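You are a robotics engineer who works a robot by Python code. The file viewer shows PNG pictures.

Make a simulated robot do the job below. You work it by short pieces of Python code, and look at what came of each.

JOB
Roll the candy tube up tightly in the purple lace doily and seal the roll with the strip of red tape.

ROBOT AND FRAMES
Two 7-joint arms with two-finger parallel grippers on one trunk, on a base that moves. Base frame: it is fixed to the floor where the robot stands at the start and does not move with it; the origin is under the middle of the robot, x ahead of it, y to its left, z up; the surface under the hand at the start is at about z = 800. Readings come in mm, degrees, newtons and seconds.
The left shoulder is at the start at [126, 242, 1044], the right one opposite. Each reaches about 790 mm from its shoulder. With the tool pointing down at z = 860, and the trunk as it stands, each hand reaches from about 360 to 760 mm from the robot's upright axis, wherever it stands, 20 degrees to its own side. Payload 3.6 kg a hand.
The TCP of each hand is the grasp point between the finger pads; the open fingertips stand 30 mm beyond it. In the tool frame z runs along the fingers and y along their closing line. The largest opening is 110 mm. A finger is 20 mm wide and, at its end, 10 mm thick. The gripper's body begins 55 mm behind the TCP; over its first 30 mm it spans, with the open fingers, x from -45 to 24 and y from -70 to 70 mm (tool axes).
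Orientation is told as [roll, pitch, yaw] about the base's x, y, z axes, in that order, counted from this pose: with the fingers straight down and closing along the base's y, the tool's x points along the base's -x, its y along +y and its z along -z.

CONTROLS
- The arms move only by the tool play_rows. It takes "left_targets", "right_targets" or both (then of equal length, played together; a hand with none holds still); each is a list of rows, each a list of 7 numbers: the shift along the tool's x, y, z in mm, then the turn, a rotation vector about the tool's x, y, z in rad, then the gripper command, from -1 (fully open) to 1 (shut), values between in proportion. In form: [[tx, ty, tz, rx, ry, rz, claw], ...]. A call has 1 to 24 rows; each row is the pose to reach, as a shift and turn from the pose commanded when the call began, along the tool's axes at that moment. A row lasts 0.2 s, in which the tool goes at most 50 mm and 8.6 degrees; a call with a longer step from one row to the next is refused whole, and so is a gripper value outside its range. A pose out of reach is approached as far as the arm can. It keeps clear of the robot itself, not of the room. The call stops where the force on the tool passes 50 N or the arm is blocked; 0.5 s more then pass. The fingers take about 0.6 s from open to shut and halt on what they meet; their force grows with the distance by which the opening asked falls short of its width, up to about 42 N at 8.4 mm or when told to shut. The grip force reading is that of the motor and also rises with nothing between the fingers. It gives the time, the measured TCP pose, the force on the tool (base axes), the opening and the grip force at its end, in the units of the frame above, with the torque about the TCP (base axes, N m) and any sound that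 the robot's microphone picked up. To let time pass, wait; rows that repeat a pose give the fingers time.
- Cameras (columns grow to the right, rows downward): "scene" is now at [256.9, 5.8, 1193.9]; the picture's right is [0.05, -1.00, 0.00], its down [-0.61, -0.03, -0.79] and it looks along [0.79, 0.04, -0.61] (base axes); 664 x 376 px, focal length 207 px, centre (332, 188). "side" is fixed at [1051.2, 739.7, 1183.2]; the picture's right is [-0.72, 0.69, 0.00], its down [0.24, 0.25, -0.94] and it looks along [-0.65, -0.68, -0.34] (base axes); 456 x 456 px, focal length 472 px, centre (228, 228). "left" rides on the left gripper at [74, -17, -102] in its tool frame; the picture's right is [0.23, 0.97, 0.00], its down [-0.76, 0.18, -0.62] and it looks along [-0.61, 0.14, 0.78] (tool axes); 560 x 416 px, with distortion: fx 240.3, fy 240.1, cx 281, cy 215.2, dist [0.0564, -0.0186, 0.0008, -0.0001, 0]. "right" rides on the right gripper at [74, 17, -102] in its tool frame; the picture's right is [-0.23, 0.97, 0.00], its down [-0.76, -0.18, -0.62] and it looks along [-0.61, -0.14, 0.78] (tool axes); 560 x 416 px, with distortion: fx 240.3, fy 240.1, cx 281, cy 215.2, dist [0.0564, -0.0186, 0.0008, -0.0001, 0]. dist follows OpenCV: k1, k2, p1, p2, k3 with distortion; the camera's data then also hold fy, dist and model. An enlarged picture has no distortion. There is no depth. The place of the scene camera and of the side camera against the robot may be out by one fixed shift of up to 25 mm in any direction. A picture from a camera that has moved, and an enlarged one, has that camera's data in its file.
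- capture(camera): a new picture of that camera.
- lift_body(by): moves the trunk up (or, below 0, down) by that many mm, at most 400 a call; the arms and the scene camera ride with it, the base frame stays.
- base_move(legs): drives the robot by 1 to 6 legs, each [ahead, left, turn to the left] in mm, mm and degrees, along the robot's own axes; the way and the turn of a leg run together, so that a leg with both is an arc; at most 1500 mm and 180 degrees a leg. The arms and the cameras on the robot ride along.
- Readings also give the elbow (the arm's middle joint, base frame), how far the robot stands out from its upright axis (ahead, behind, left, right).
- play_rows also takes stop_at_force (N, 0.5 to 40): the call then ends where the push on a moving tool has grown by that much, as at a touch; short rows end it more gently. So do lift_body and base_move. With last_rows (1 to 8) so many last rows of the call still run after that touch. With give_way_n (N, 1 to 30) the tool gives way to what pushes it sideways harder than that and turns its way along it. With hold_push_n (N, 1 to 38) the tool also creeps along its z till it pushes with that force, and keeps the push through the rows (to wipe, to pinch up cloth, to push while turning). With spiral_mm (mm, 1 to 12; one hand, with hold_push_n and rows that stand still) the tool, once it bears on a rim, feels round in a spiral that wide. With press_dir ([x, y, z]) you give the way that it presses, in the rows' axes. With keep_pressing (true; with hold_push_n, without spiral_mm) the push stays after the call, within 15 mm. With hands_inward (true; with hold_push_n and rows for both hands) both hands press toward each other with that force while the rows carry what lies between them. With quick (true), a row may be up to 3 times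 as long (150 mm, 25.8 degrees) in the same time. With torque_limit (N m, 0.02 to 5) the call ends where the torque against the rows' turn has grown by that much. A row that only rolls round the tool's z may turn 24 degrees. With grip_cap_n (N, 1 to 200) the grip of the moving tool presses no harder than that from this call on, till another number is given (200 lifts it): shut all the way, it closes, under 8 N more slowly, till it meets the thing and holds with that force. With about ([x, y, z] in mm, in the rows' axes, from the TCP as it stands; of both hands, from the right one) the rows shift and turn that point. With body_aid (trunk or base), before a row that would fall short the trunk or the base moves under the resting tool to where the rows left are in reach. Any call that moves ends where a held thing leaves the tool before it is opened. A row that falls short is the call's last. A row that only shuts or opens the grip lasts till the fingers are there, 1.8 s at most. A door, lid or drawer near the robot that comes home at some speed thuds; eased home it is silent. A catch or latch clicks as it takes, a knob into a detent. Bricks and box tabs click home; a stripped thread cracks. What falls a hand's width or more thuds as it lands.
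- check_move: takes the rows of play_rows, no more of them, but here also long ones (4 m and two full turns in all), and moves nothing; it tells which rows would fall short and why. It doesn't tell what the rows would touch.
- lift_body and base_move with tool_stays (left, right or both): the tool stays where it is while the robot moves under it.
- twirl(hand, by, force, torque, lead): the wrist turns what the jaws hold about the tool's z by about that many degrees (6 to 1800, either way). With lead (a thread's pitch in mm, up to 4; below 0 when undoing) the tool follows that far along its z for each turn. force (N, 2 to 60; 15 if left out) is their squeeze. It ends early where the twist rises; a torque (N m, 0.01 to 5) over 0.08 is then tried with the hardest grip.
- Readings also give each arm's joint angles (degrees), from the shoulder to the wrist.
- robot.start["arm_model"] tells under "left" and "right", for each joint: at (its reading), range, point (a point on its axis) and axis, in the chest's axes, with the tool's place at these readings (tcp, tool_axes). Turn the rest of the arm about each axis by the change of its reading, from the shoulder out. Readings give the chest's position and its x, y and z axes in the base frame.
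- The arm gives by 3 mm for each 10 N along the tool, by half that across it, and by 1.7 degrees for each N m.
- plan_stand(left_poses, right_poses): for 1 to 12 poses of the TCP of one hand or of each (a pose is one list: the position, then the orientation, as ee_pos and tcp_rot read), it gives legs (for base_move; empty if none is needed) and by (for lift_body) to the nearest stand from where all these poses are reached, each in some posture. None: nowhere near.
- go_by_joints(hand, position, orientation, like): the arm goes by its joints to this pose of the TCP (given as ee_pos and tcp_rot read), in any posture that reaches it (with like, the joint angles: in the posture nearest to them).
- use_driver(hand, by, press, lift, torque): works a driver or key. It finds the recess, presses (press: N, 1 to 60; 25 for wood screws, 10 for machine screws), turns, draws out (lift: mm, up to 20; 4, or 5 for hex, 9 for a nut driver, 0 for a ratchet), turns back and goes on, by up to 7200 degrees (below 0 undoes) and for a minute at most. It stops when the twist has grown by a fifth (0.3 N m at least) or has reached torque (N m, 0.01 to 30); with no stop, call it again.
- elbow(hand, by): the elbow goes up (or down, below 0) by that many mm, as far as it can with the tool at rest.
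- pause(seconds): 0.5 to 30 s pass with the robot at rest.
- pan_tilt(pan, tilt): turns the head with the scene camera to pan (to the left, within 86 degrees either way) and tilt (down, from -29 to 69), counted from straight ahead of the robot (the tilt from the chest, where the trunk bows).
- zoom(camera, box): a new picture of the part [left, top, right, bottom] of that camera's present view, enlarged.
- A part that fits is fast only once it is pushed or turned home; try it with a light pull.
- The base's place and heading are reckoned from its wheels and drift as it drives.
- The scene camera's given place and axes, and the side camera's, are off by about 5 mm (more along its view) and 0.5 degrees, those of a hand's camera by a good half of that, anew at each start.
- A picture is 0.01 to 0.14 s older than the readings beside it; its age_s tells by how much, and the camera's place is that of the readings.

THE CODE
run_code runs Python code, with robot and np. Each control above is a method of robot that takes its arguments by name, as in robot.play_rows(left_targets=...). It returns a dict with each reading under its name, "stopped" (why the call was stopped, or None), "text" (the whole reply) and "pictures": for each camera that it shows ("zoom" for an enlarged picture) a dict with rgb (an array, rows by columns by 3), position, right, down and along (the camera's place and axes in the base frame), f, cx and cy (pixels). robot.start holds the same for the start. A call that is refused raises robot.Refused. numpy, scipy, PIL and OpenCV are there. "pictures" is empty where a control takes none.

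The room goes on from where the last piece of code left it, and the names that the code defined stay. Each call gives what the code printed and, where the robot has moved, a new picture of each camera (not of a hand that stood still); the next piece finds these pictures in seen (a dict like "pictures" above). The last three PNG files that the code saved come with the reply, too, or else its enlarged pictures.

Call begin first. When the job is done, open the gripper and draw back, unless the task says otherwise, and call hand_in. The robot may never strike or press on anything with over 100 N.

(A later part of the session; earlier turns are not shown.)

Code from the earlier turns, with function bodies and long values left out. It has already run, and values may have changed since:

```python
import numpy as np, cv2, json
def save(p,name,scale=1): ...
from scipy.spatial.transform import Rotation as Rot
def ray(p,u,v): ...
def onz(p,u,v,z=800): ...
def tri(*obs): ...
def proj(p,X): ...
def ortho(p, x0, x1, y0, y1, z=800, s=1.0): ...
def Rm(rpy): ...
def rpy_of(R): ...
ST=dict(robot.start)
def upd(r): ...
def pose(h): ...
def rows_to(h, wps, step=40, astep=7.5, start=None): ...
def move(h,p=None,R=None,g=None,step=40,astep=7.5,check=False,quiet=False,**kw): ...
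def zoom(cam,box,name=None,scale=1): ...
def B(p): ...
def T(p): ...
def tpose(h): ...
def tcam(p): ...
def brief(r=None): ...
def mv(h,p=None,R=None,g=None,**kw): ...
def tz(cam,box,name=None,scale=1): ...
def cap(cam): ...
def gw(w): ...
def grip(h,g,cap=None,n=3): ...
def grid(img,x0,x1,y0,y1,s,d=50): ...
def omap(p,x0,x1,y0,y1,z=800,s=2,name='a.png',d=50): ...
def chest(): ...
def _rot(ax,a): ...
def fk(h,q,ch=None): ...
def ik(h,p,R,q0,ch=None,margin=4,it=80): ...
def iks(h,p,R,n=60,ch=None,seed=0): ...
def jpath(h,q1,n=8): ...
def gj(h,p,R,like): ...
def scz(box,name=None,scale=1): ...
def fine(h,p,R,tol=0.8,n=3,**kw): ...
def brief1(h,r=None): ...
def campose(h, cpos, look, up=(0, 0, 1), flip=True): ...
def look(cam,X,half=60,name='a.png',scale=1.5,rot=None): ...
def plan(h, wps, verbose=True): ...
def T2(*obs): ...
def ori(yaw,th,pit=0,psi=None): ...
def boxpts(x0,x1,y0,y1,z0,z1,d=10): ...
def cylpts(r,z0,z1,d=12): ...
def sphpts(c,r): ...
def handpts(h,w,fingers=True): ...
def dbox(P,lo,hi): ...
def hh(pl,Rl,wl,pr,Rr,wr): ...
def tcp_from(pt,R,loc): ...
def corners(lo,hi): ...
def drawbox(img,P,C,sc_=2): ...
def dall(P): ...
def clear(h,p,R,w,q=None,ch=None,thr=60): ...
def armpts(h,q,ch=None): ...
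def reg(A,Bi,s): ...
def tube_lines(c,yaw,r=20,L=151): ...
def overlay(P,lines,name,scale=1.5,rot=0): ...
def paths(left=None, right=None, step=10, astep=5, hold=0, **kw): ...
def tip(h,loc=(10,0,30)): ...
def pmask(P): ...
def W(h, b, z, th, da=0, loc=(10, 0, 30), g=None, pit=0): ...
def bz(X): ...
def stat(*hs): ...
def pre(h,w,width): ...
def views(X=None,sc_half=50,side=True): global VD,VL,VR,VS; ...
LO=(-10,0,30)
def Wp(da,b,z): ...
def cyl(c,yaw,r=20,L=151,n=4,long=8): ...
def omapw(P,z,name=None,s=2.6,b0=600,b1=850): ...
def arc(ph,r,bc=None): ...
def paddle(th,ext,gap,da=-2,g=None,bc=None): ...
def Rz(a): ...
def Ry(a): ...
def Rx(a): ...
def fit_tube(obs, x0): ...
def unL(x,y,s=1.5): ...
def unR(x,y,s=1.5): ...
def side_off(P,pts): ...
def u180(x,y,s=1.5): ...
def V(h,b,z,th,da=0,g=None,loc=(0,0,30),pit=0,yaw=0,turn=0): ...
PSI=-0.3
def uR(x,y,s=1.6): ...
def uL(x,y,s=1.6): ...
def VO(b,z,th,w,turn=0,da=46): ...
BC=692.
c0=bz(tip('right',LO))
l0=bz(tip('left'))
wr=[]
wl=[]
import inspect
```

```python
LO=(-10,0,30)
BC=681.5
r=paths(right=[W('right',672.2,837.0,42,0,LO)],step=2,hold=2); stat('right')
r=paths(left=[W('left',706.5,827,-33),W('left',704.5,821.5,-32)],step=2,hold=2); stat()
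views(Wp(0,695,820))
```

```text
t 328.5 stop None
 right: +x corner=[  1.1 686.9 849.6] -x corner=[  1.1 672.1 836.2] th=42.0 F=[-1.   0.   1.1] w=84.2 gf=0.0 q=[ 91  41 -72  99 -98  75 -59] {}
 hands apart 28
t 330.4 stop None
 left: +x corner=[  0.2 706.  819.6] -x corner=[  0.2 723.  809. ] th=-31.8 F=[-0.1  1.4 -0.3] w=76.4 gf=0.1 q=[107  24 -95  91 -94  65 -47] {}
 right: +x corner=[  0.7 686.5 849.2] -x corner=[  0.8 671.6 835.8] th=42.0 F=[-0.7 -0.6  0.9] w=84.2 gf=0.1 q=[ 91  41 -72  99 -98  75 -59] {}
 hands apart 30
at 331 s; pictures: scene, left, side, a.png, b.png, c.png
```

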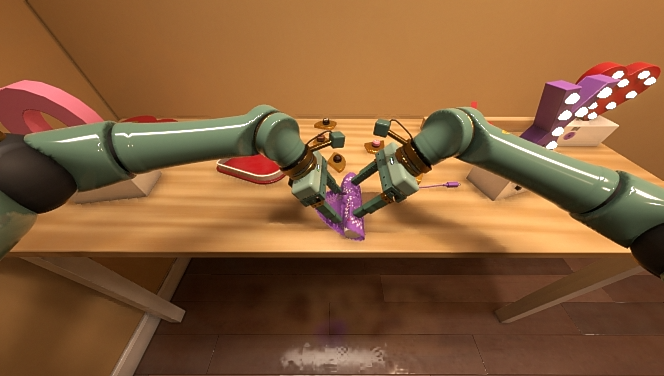

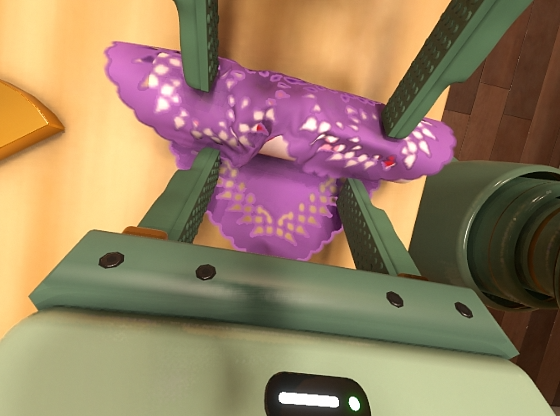

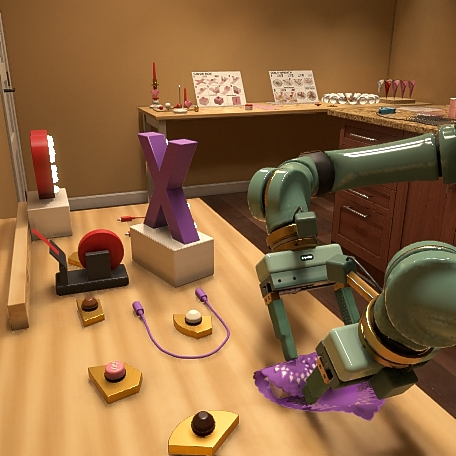

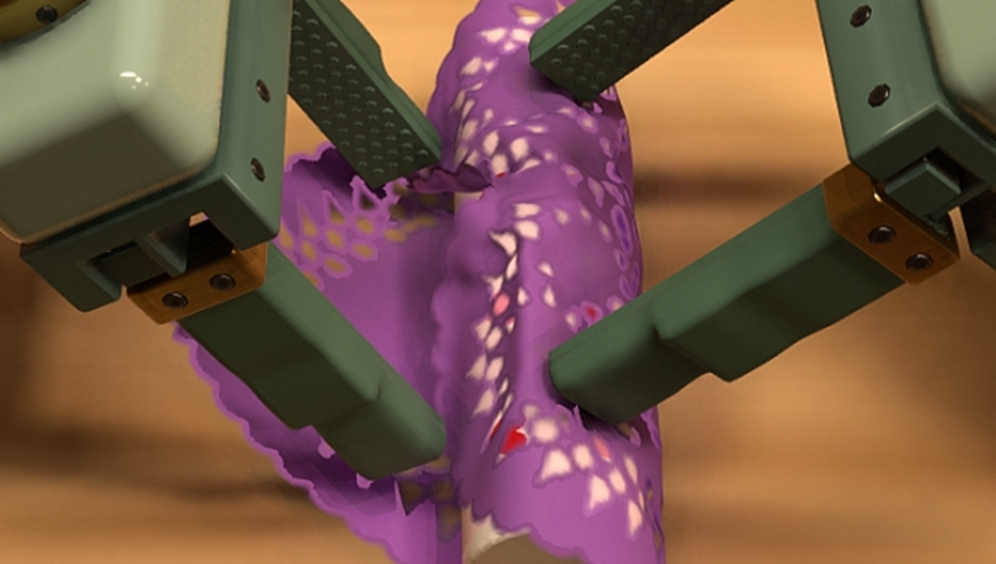

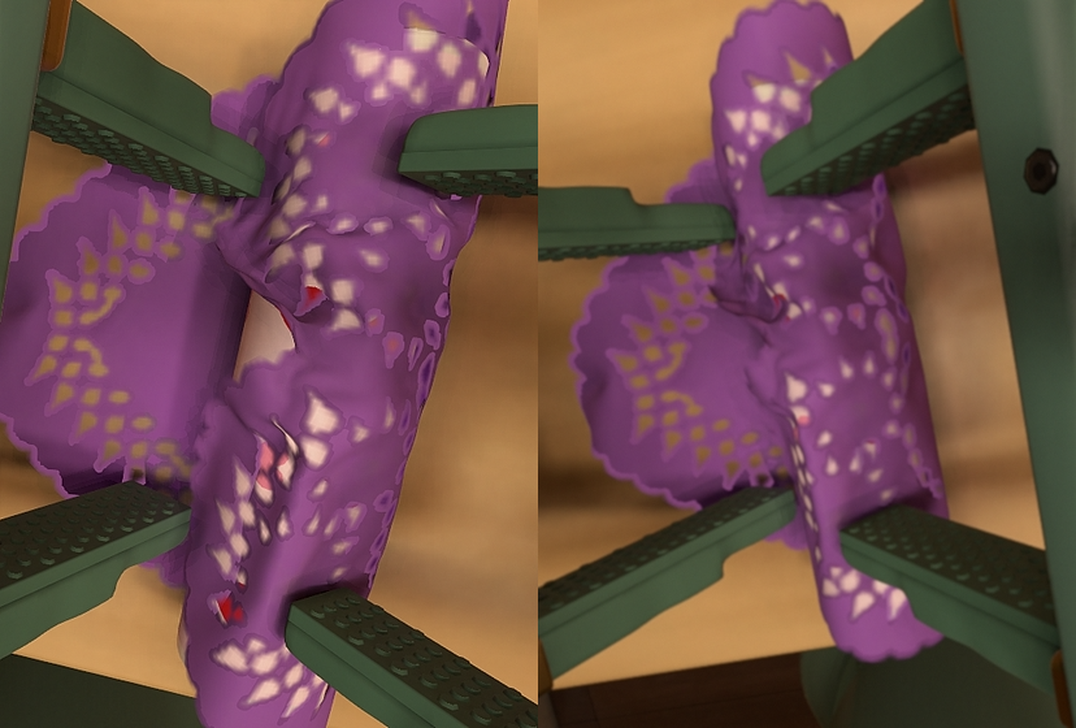

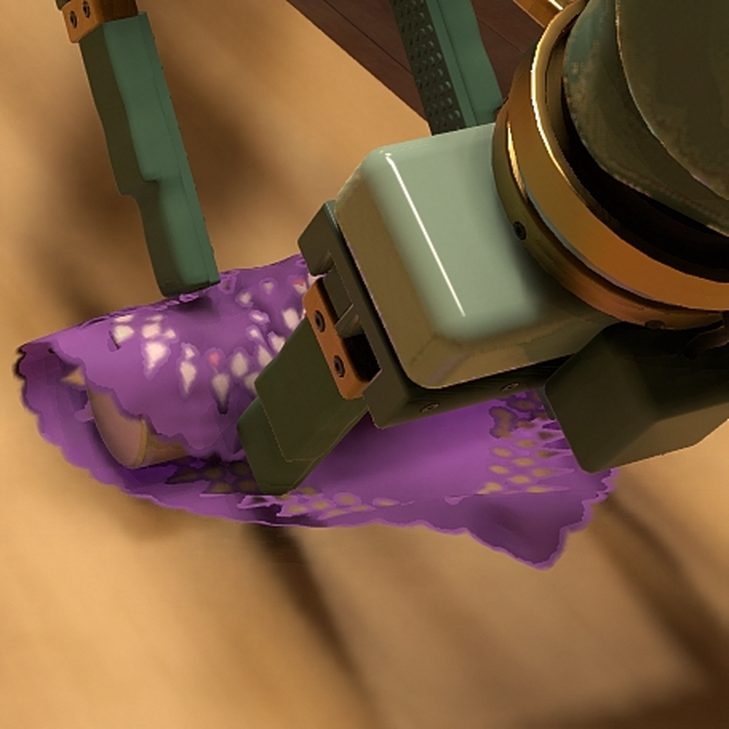

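```python
RR=20.8
def stroke(ph0,ph1,bc0,r=18.0,thr=(42,45),thl=(-32,-33),gap=22.5,zl=818,n=None,dry=False,dar=0,dal=0):
    n=n or int(np.ceil(abs(ph1-ph0)/5)); Lw=[];Rw=[]
    for k in range(1,n+1):
        t=k/n; ph=ph0+(ph1-ph0)*t; bc=bc0+RR*np.radians(ph-ph0)
        b,z=arc(ph,r,bc)
        Rw.append(W('right',b,z,thr[0]+(thr[1]-thr[0])*t,dar,LO)); Lw.append(W('left',bc+gap,zl,thl[0]+(thl[1]-thl[0])*t,dal))
    print('end bc',bc,'apart',[round(hh(l[0],l[1],ST['left_grip_width'],r_[0],r_[1],ST['right_grip_width'])) for l,r_ in zip(Lw,Rw)])
    return Lw,Rw,bc
r=paths(left=[W('left',704.0,818,-32)],step=2,hold=1); stat('left')
Lw,Rw,bc1=stroke(150,185,681.5)
r=paths(left=Lw,right=Rw,step=5,hold=2); stat()
views(Wp(0,705,820))
```

```text
t 331.3 stop None
 left: +x corner=[  0.  704.6 818.5] -x corner=[  0.1 721.6 808. ] th=-31.7 F=[0.1 1.6 1. ] w=76.4 gf=0.1 q=[107  24 -95  91 -94  65 -46] {}
 hands apart 29
end bc 694.2059969545187 apart [29, 28, 27, 26, 25, 24, 23]
t 333.2 stop None
 left: +x corner=[  1.  716.9 817.6] -x corner=[  1.  733.7 806.6] th=-33.2 F=[ 0.3  0.3 -0.3] w=76.4 gf=0.0 q=[105  26 -94  92 -93  65 -48] {}
 right: +x corner=[ -1.  709.2 854. ] -x corner=[ -1.  695.1 839.8] th=45.0 F=[-0.9 -0.4  4.1] w=84.2 gf=0.5 q=[ 89  39 -71  99 -98  72 -57] {}
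 hands apart 24
at 333 s; pictures: scene, right, left, side, a.png, b.png, c.png
```

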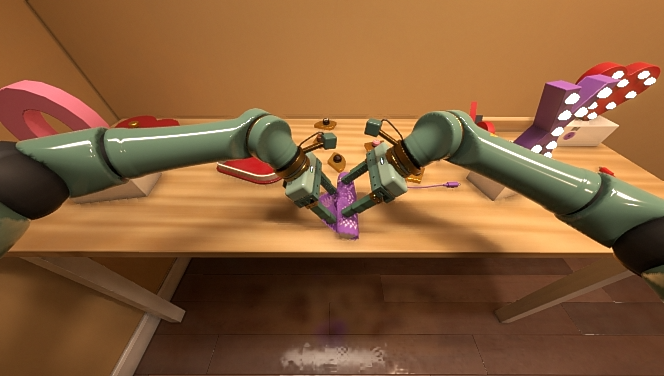

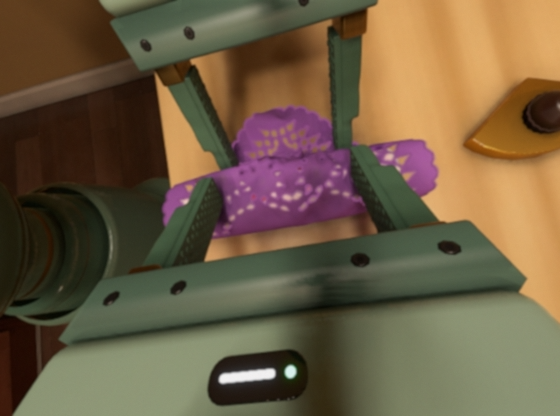

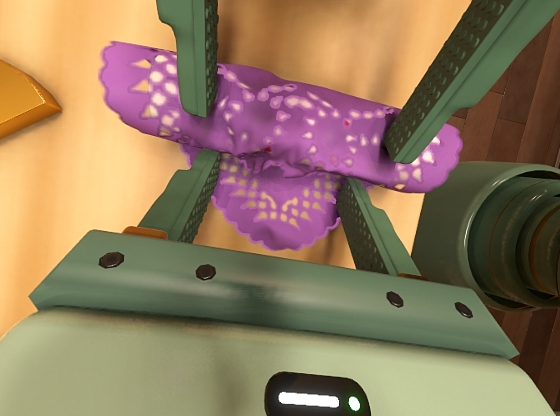

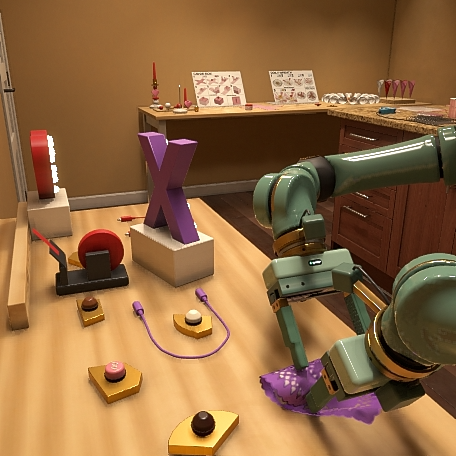

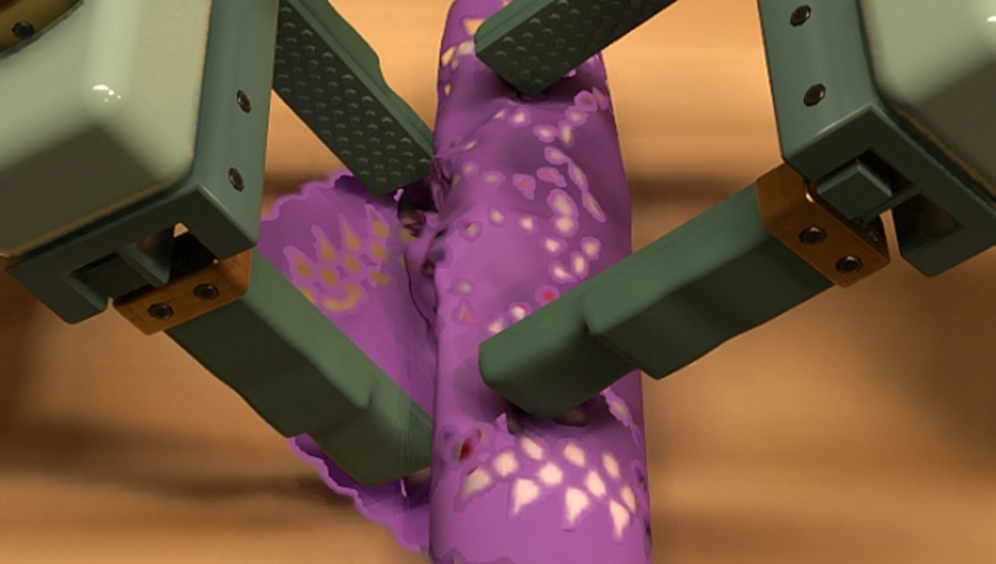

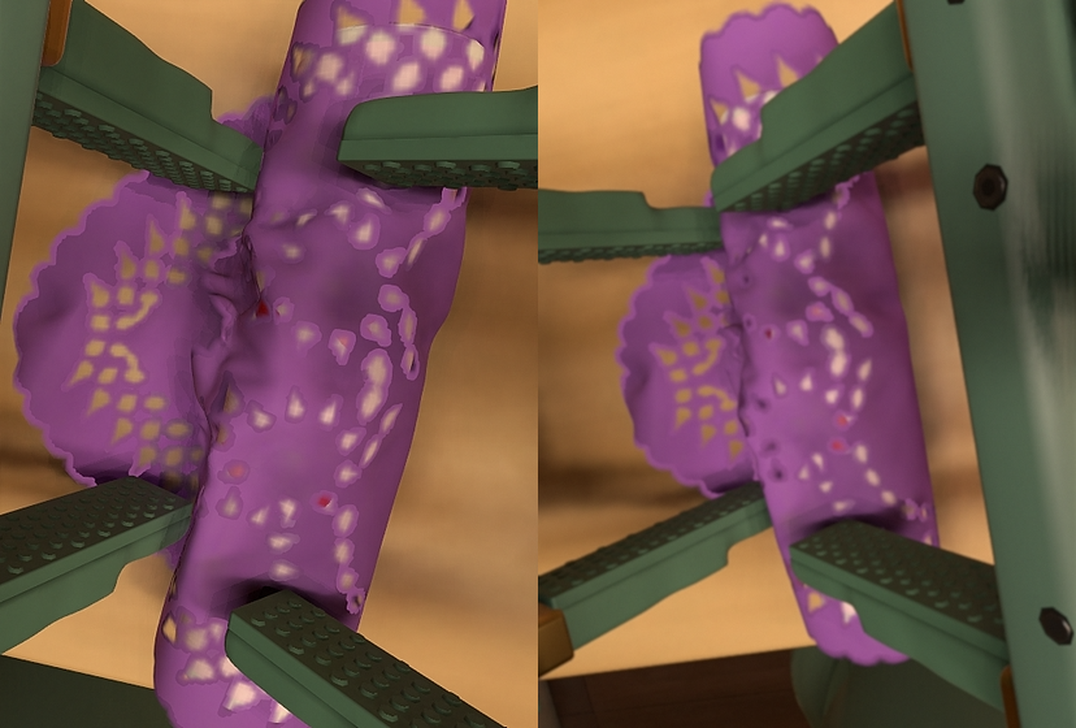

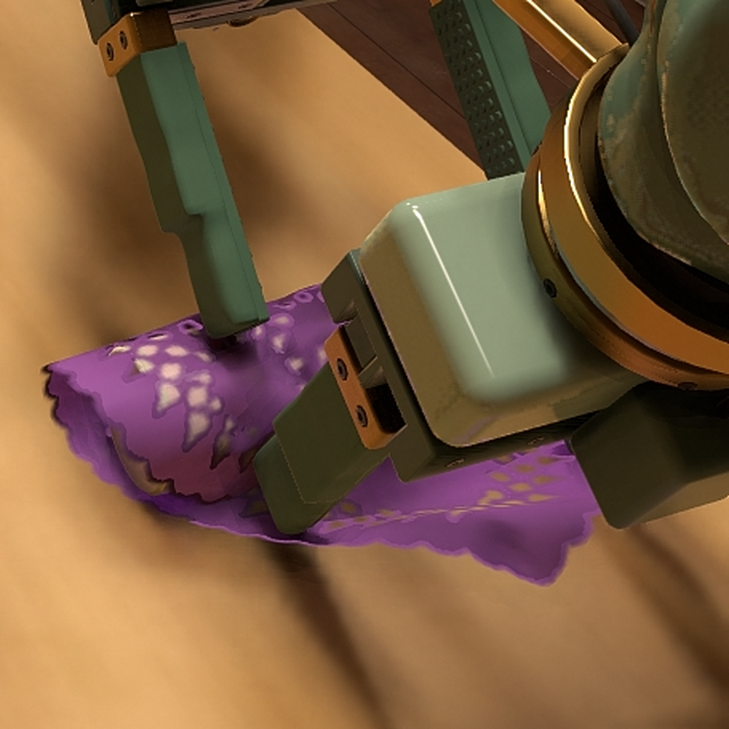

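```python
VD=tz('side',[250,350,326,426],'c.png',2)
VS=look('scene',Wp(-60,700,820),34,'a.png',1.5)
```

```text
at 333 s; pictures: c.png, a.png
```

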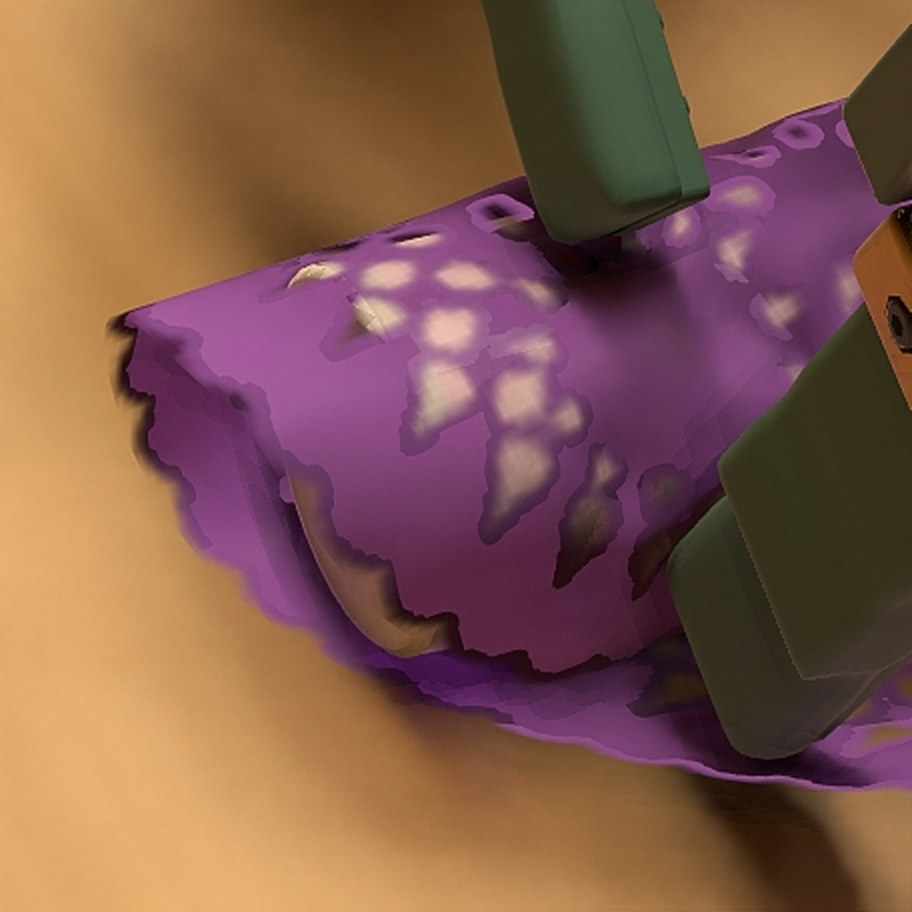

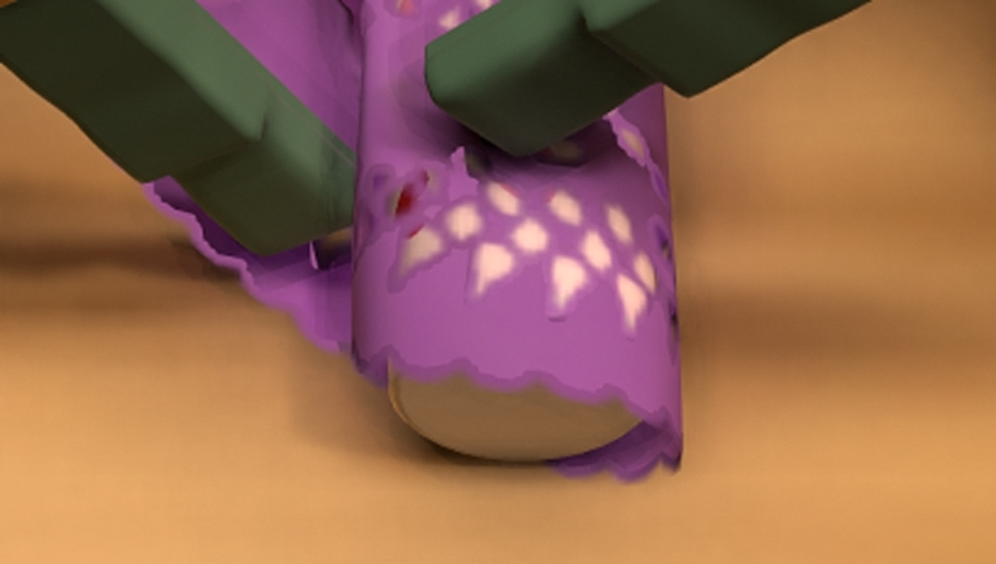

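```python
Lw,Rw,bc2=stroke(185,220,694.2,r=18.6,thr=(45,47),thl=(-33,-37),gap=24.5,zl=821)
r=paths(left=Lw,right=Rw,step=5,hold=2); stat()
views(Wp(0,715,820))
```

```text
end bc 706.9059969545187 apart [22, 21, 20, 18, 17, 16, 14]
t 335.5 stop None
 left: +x corner=[ -1.  730.3 821.1] -x corner=[ -1.  746.3 809.1] th=-36.8 F=[-0.2  0.5 -0.5] w=76.4 gf=0.1 q=[103  31 -93  95 -92  62 -50] {}
 right: +x corner=[  0.9 734.5 850.2] -x corner=[  0.9 721.  835.4] th=47.4 F=[-1.2  0.1  3.5] w=84.1 gf=0.1 q=[ 88  36 -71  98 -98  69 -56] {}
 hands apart 12
at 336 s; pictures: scene, right, left, side, a.png, b.png, c.png
```

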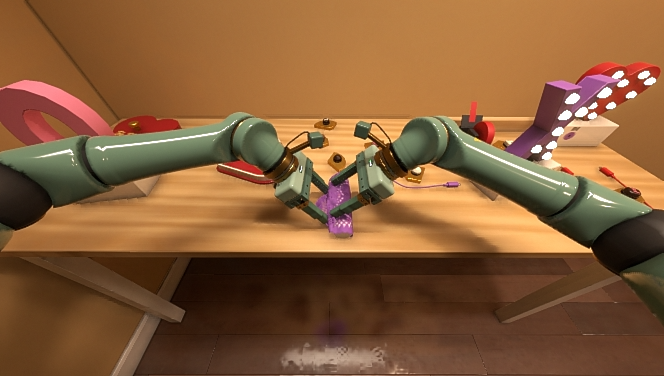

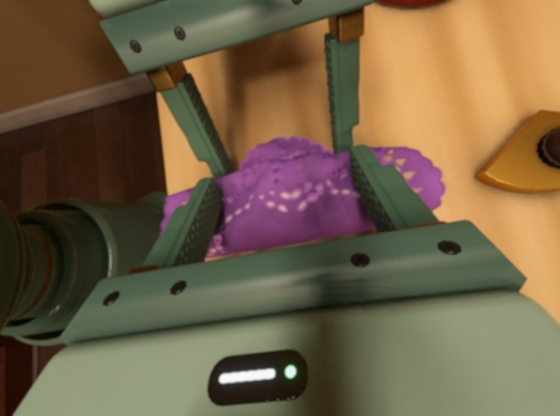

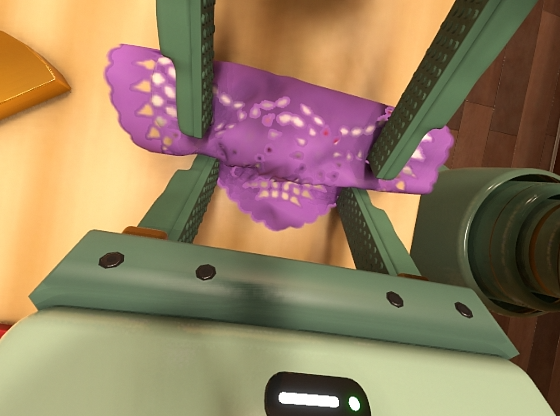

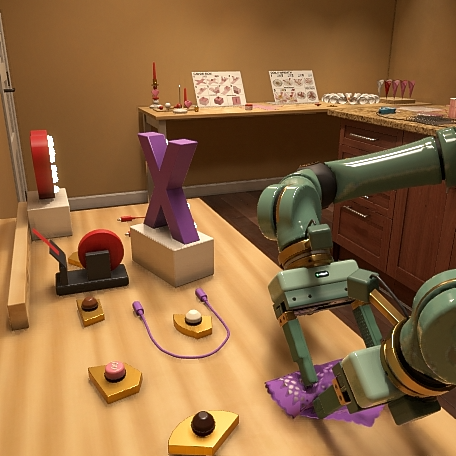

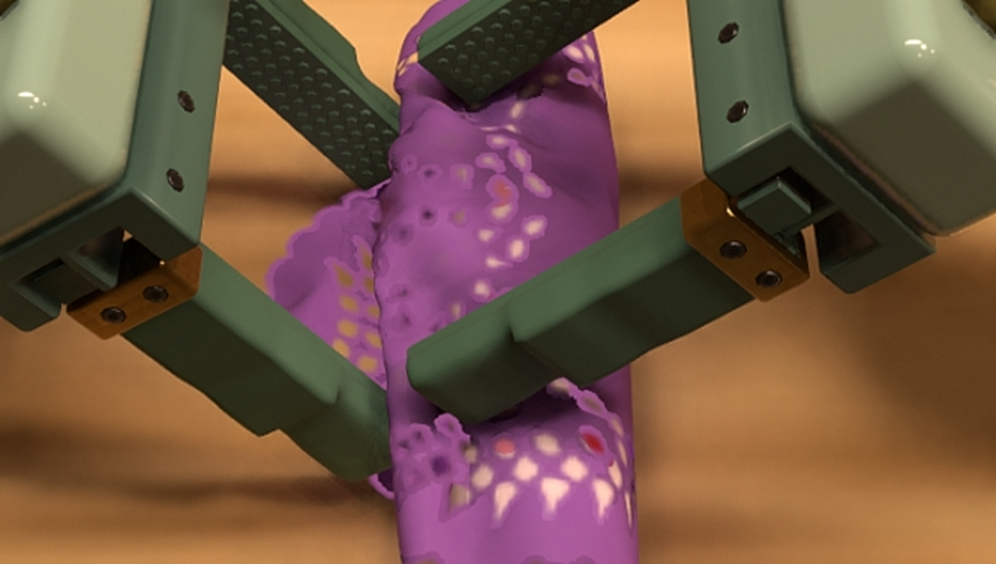

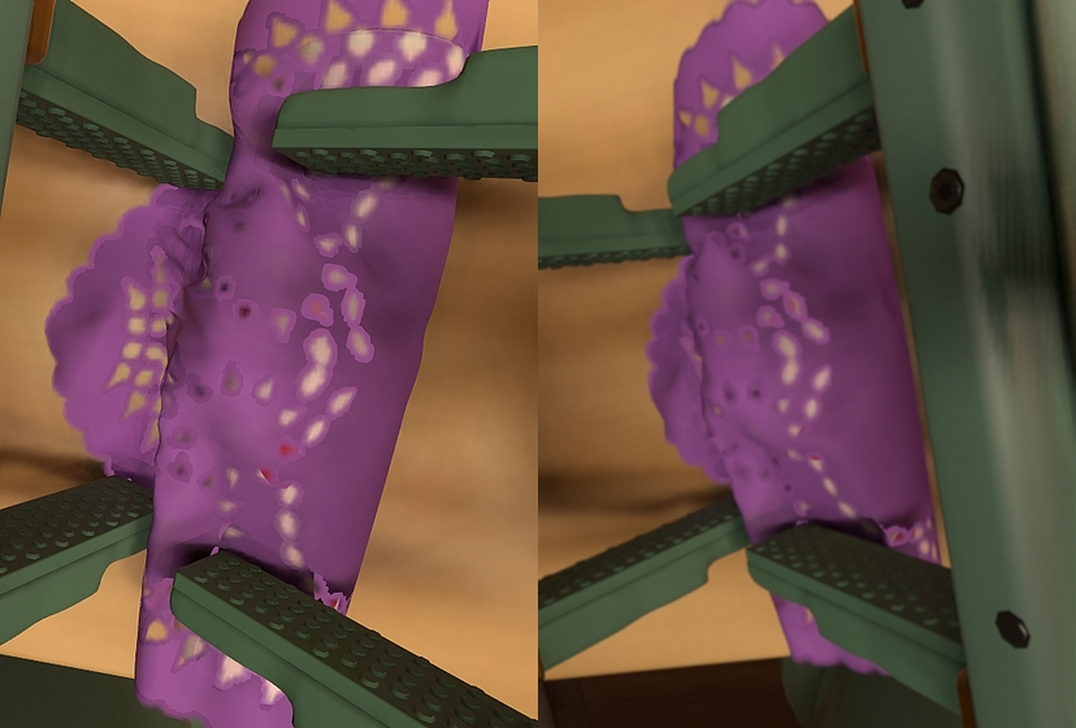

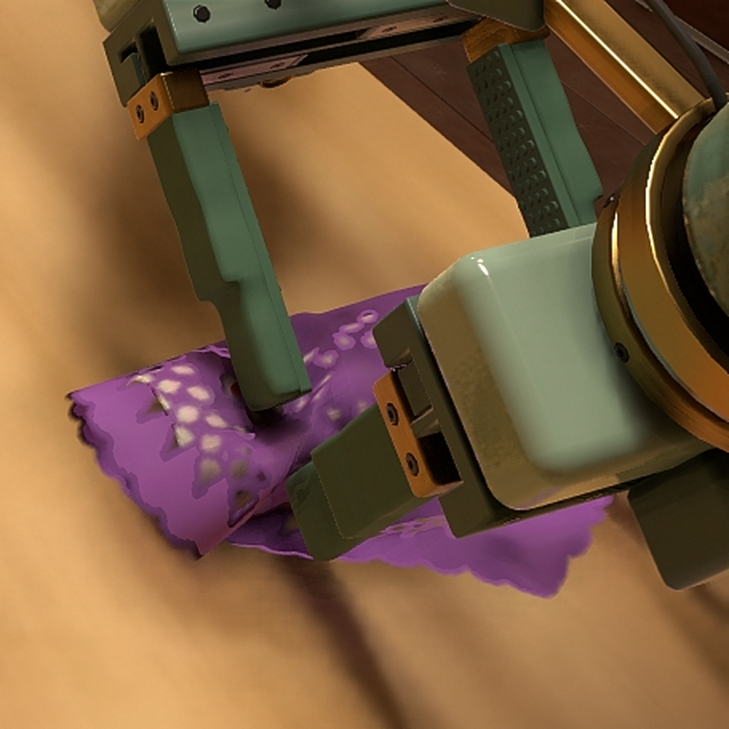

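```python
VD=tz('side',[255,355,331,431],'c.png',2)
VS=look('scene',Wp(-60,715,820),34,None,1.5)
overlay(VS,cyl(Wp(0,707,820.8),PSI,20,151,2),'a.png')
VL=cap('left'); VL2=tz('left',[60,0,500,326],'b.png',2)
```

```text
at 336 s; pictures: c.png, a.png, b.png
```

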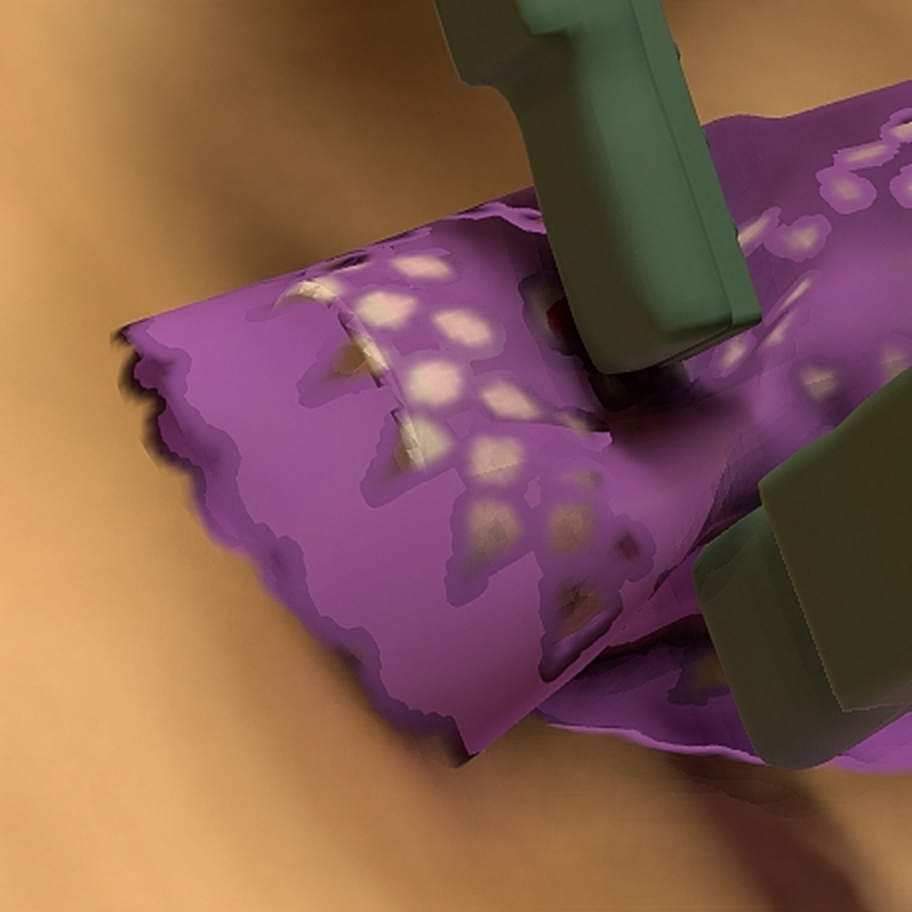

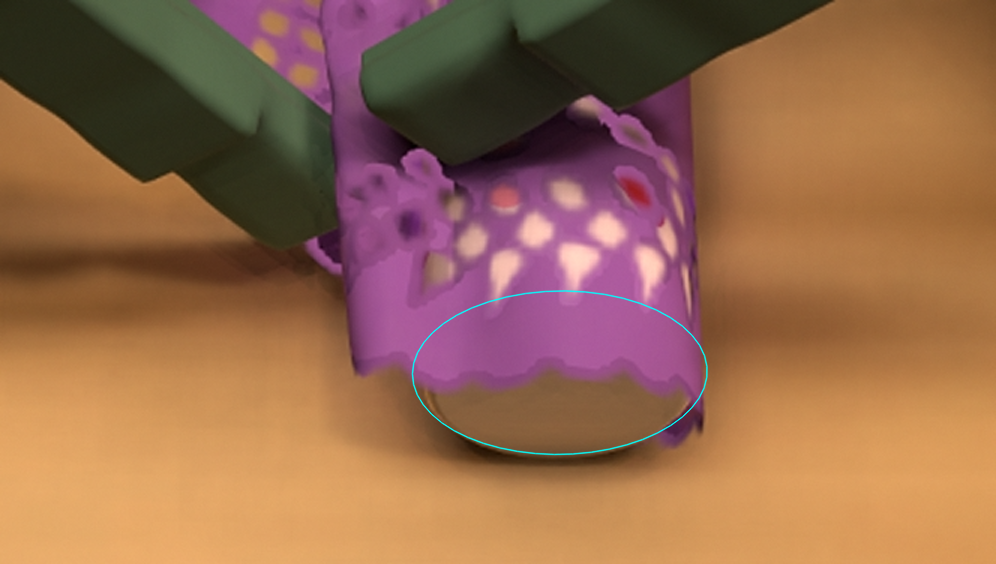

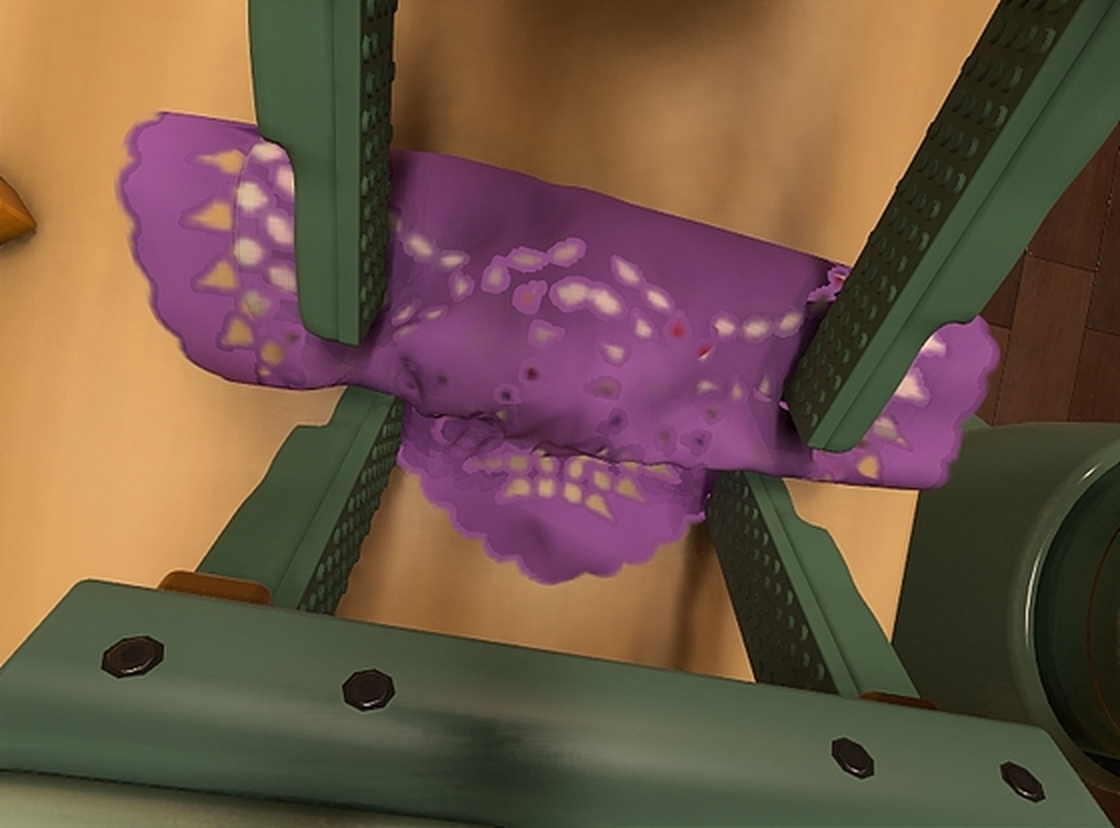

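```python
BC=707.5
r=paths(left=[W('left',731,817.5,-34),W('left',744,818,-34)],step=2,hold=2); stat()
def ends(bc):
    global VD,VS,VL2
    VD=tz('side',[255,345,365,455],'c.png',1.8)
    VS=look('scene',Wp(-30,bc+10,820),48,None,1.5)
    overlay(VS,cyl(Wp(0,bc,820.8),PSI,20,151,2),'a.png')
    VL2=tz('left',[60,0,500,326],'b.png',1.7)
ends(BC)
```

```text
t 337.8 stop None
 left: +x corner=[ -0.6 743.7 817.6] -x corner=[ -0.6 760.2 806.3] th=-34.4 F=[-0.4  0.5  0.3] w=76.4 gf=0.0 q=[104  32 -94  95 -92  65 -52] {}
 right: +x corner=[  1.  735.1 849.7] -x corner=[  1.1 721.6 834.9] th=47.4 F=[-0.6  1.   3.7] w=84.2 gf=0.3 q=[ 87  36 -71  98 -98  69 -56] {}
 hands apart 23
at 338 s; pictures: scene, left, side, c.png, a.png, b.png
```

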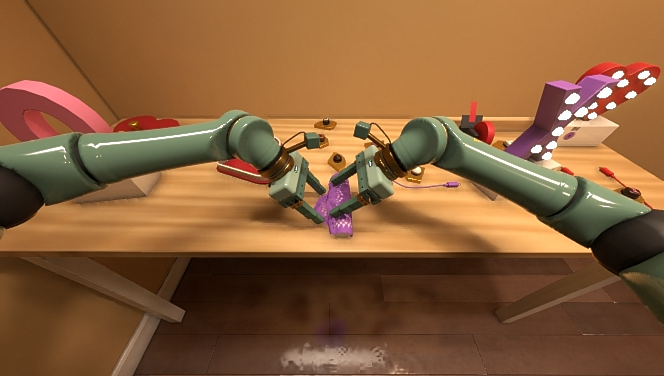

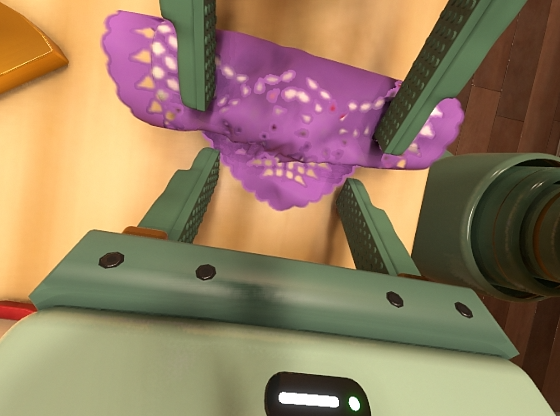

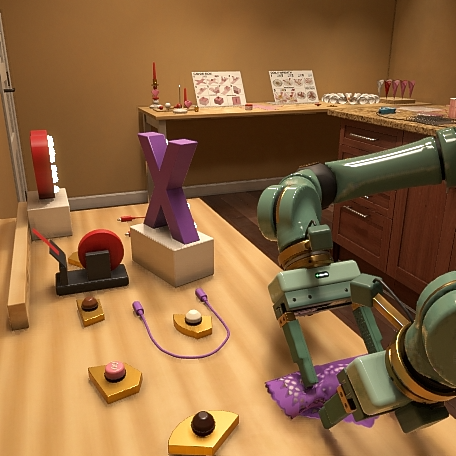

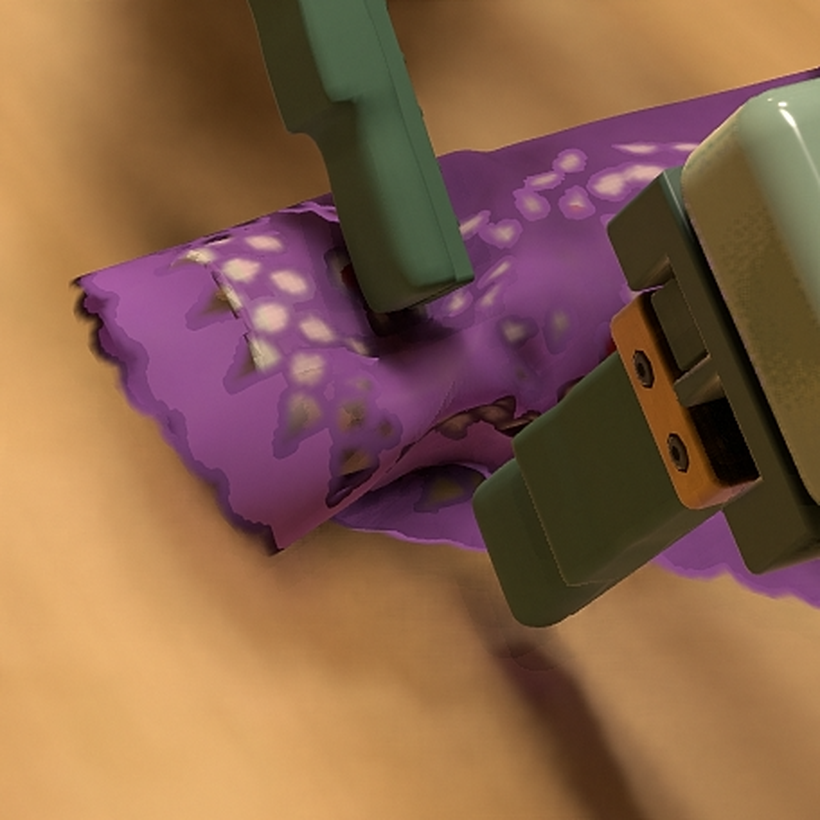

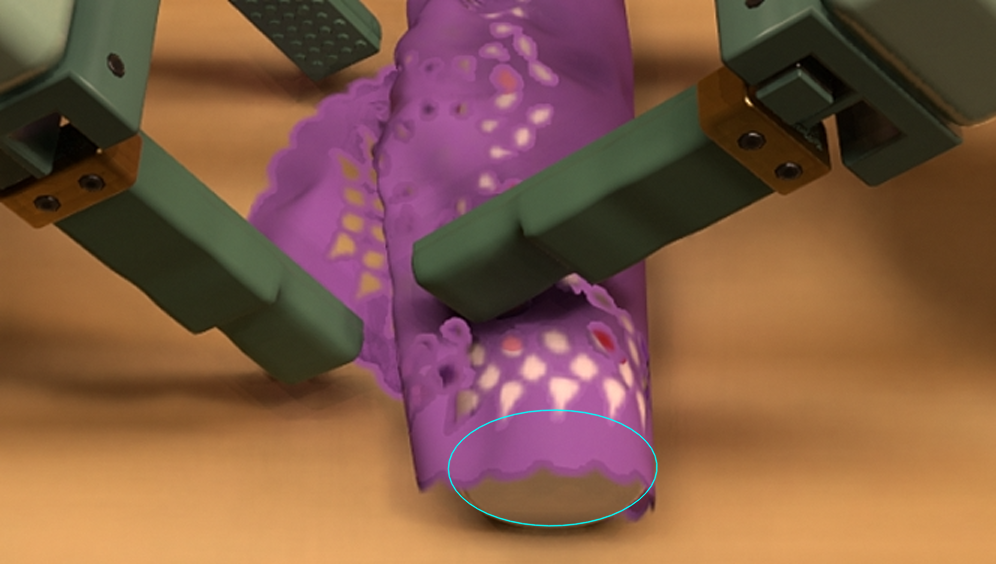

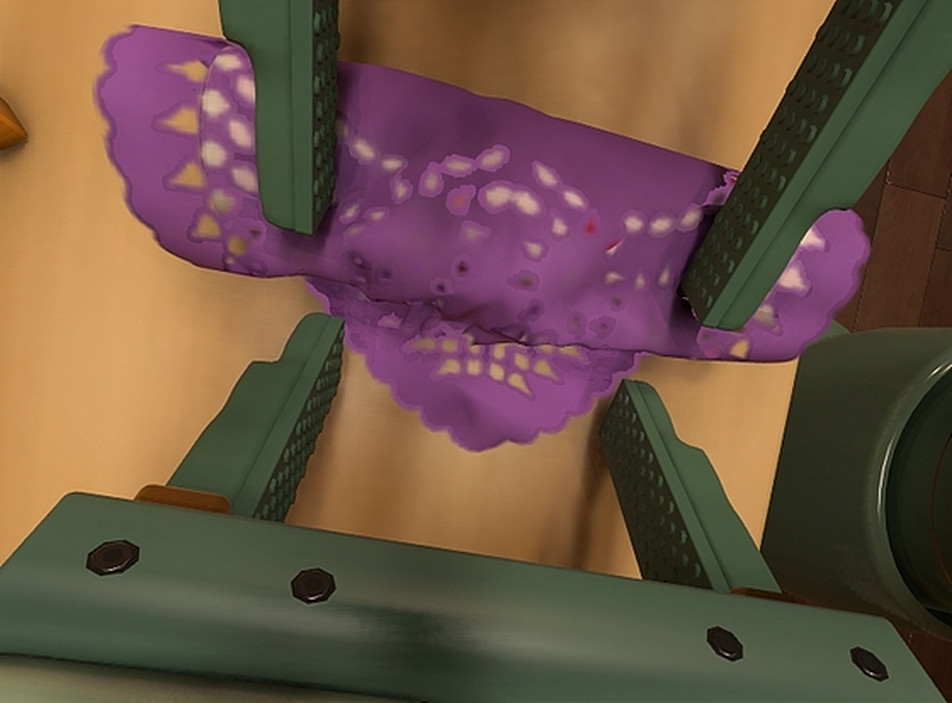

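```python
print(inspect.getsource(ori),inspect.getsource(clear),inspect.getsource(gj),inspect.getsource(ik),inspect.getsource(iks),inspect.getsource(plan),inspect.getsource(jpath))
CAML=np.array([74,-17,-102.]); ALONG=np.array([-0.61,0.14,0.78])
for yaw,pit in [(0,35),(0,45),(-20,40),(-30,40),(20,40),(-30,55)]:
  for s in (1,-1):
    R=ori(yaw,0,s*pit)
    if R[0,2]<0: continue
    cam=np.array([160,722,835.]); p=cam-R@CAML
    q,e=ik('left',p,R,ST['left_joint angles'])
    print(yaw,s*pit,'z',R[:,2].round(2),'view',(R@ALONG).round(2),'tcp',p.round(),q.round(),round(e,3),clear('left',p,R,110,q))
print({k:v for k,v in ST.items() if 'chest' in k or 'stand' in k or 'out' in k})
```

```text
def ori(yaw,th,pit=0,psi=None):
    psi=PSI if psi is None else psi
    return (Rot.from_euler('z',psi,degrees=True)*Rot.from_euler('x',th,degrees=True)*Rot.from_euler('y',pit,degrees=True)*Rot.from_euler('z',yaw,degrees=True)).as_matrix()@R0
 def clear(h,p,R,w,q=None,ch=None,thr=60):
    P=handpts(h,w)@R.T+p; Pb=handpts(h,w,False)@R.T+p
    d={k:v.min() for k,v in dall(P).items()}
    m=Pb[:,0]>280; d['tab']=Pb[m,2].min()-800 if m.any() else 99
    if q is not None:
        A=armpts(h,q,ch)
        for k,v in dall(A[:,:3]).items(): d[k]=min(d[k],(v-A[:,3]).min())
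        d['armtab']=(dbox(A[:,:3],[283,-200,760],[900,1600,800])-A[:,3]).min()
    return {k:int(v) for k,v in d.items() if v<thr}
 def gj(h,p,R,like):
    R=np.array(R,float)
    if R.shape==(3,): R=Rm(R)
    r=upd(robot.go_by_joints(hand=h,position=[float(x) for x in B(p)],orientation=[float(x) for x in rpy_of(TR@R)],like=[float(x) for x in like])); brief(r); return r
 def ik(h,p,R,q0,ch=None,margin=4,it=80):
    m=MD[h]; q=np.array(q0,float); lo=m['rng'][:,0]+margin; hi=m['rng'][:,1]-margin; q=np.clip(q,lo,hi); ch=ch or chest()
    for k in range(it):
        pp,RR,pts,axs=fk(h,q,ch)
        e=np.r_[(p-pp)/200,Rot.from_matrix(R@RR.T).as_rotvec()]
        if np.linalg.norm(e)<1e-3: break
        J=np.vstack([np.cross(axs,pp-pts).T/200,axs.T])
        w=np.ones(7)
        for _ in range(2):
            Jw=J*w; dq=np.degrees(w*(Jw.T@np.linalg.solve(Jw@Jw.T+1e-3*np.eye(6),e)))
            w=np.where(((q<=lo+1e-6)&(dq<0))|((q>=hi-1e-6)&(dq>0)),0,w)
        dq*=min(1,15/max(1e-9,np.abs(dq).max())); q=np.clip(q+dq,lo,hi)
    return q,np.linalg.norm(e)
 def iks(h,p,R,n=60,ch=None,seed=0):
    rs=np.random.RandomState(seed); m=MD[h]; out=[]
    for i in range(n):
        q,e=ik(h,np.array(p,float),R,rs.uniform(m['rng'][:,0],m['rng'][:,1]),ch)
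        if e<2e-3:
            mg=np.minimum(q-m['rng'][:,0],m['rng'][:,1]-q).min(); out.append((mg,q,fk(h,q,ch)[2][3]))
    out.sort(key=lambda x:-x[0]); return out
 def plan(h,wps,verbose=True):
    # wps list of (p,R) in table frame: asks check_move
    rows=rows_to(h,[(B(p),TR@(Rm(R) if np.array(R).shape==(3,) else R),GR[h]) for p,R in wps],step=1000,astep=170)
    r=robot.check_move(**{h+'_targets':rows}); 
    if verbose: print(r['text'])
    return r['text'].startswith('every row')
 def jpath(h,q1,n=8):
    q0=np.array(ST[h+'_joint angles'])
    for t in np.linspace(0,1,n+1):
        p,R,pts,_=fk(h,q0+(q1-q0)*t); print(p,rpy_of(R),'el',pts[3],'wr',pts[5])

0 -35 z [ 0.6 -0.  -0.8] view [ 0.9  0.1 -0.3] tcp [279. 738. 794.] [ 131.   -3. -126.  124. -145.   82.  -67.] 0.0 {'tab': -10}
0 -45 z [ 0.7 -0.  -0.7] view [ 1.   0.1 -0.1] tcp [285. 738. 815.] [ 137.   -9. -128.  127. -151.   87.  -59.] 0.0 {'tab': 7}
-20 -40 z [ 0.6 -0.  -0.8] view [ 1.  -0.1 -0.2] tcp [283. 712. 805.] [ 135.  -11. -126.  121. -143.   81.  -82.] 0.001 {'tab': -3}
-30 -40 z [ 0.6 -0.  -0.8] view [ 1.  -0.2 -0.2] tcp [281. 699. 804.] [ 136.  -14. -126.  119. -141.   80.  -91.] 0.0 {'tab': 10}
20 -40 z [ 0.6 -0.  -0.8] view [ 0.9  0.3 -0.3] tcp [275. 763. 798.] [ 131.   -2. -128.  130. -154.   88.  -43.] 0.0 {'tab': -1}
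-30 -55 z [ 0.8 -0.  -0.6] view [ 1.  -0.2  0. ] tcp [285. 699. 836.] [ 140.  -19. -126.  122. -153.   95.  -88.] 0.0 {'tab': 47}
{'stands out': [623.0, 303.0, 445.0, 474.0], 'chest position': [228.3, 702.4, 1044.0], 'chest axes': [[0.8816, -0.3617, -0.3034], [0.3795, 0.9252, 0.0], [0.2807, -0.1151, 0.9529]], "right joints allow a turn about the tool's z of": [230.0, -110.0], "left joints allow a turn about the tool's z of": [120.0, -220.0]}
at 338 s; pictures: none, as the robot has not moved
```

```python
def sim(h,wps,width,n=6,oth=True):
    pc,Rc=tpose(h); q=np.array(ST[h+'_joint angles'],float); o='right' if h=='left' else 'left'
    for p,R,*_ in wps:
        rv=Rot.from_matrix(Rc.T@R).as_rotvec(); mh=999; cl={}; em=0
        for t in np.linspace(0,1,n+1)[1:]:
            pp=pc+(p-pc)*t; RR_=Rc@Rot.from_rotvec(rv*t).as_matrix(); q,e=ik(h,pp,RR_,q); em=max(em,e)
            d=hh(pp,RR_,width,*tpose(o),ST[o+'_grip_width']) if h=='left' else hh(*tpose(o),ST[o+'_grip_width'],pp,RR_,width); mh=min(mh,d)
            for k,v in clear(h,pp,RR_,width,q,thr=40).items(): cl[k]=min(cl.get(k,99),v)
        print(np.round(p),q.round(),'err',round(em,3),'hh',round(mh),cl); pc,Rc=p,R
Rv=ori(-15,0,-55); pv=np.array([150,735,848.])-Rv@CAML
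wps=[W('left',800,870,-34),(np.array([330,830,900.]),ori(40,-15,-25),gw(108)),(np.array([275,790,870.]),Rv,gw(108)),(pv,Rv,gw(108))]
sim('left',wps,108)
print(plan('left',[(w[0],w[1]) for w in wps]))
```

```text
[390. 825. 889.] [110.  40. -92.  98. -88.  72. -58.] err 0.001 hh 28 {'tab': 34}
[330. 830. 900.] [ 129.   39. -107.  129. -127.   74.  -63.] err 0.0 hh 65 {}
[275. 790. 870.] [ 145.   -4. -129.  140. -160.   98.  -72.] err 0.02 hh 23 {}
[277. 732. 852.] [ 141.  -13. -125.  130. -156.   99.  -73.] err 0.001 hh 38 {}
every row is in reach
True
at 338 s; pictures: scene, side
```

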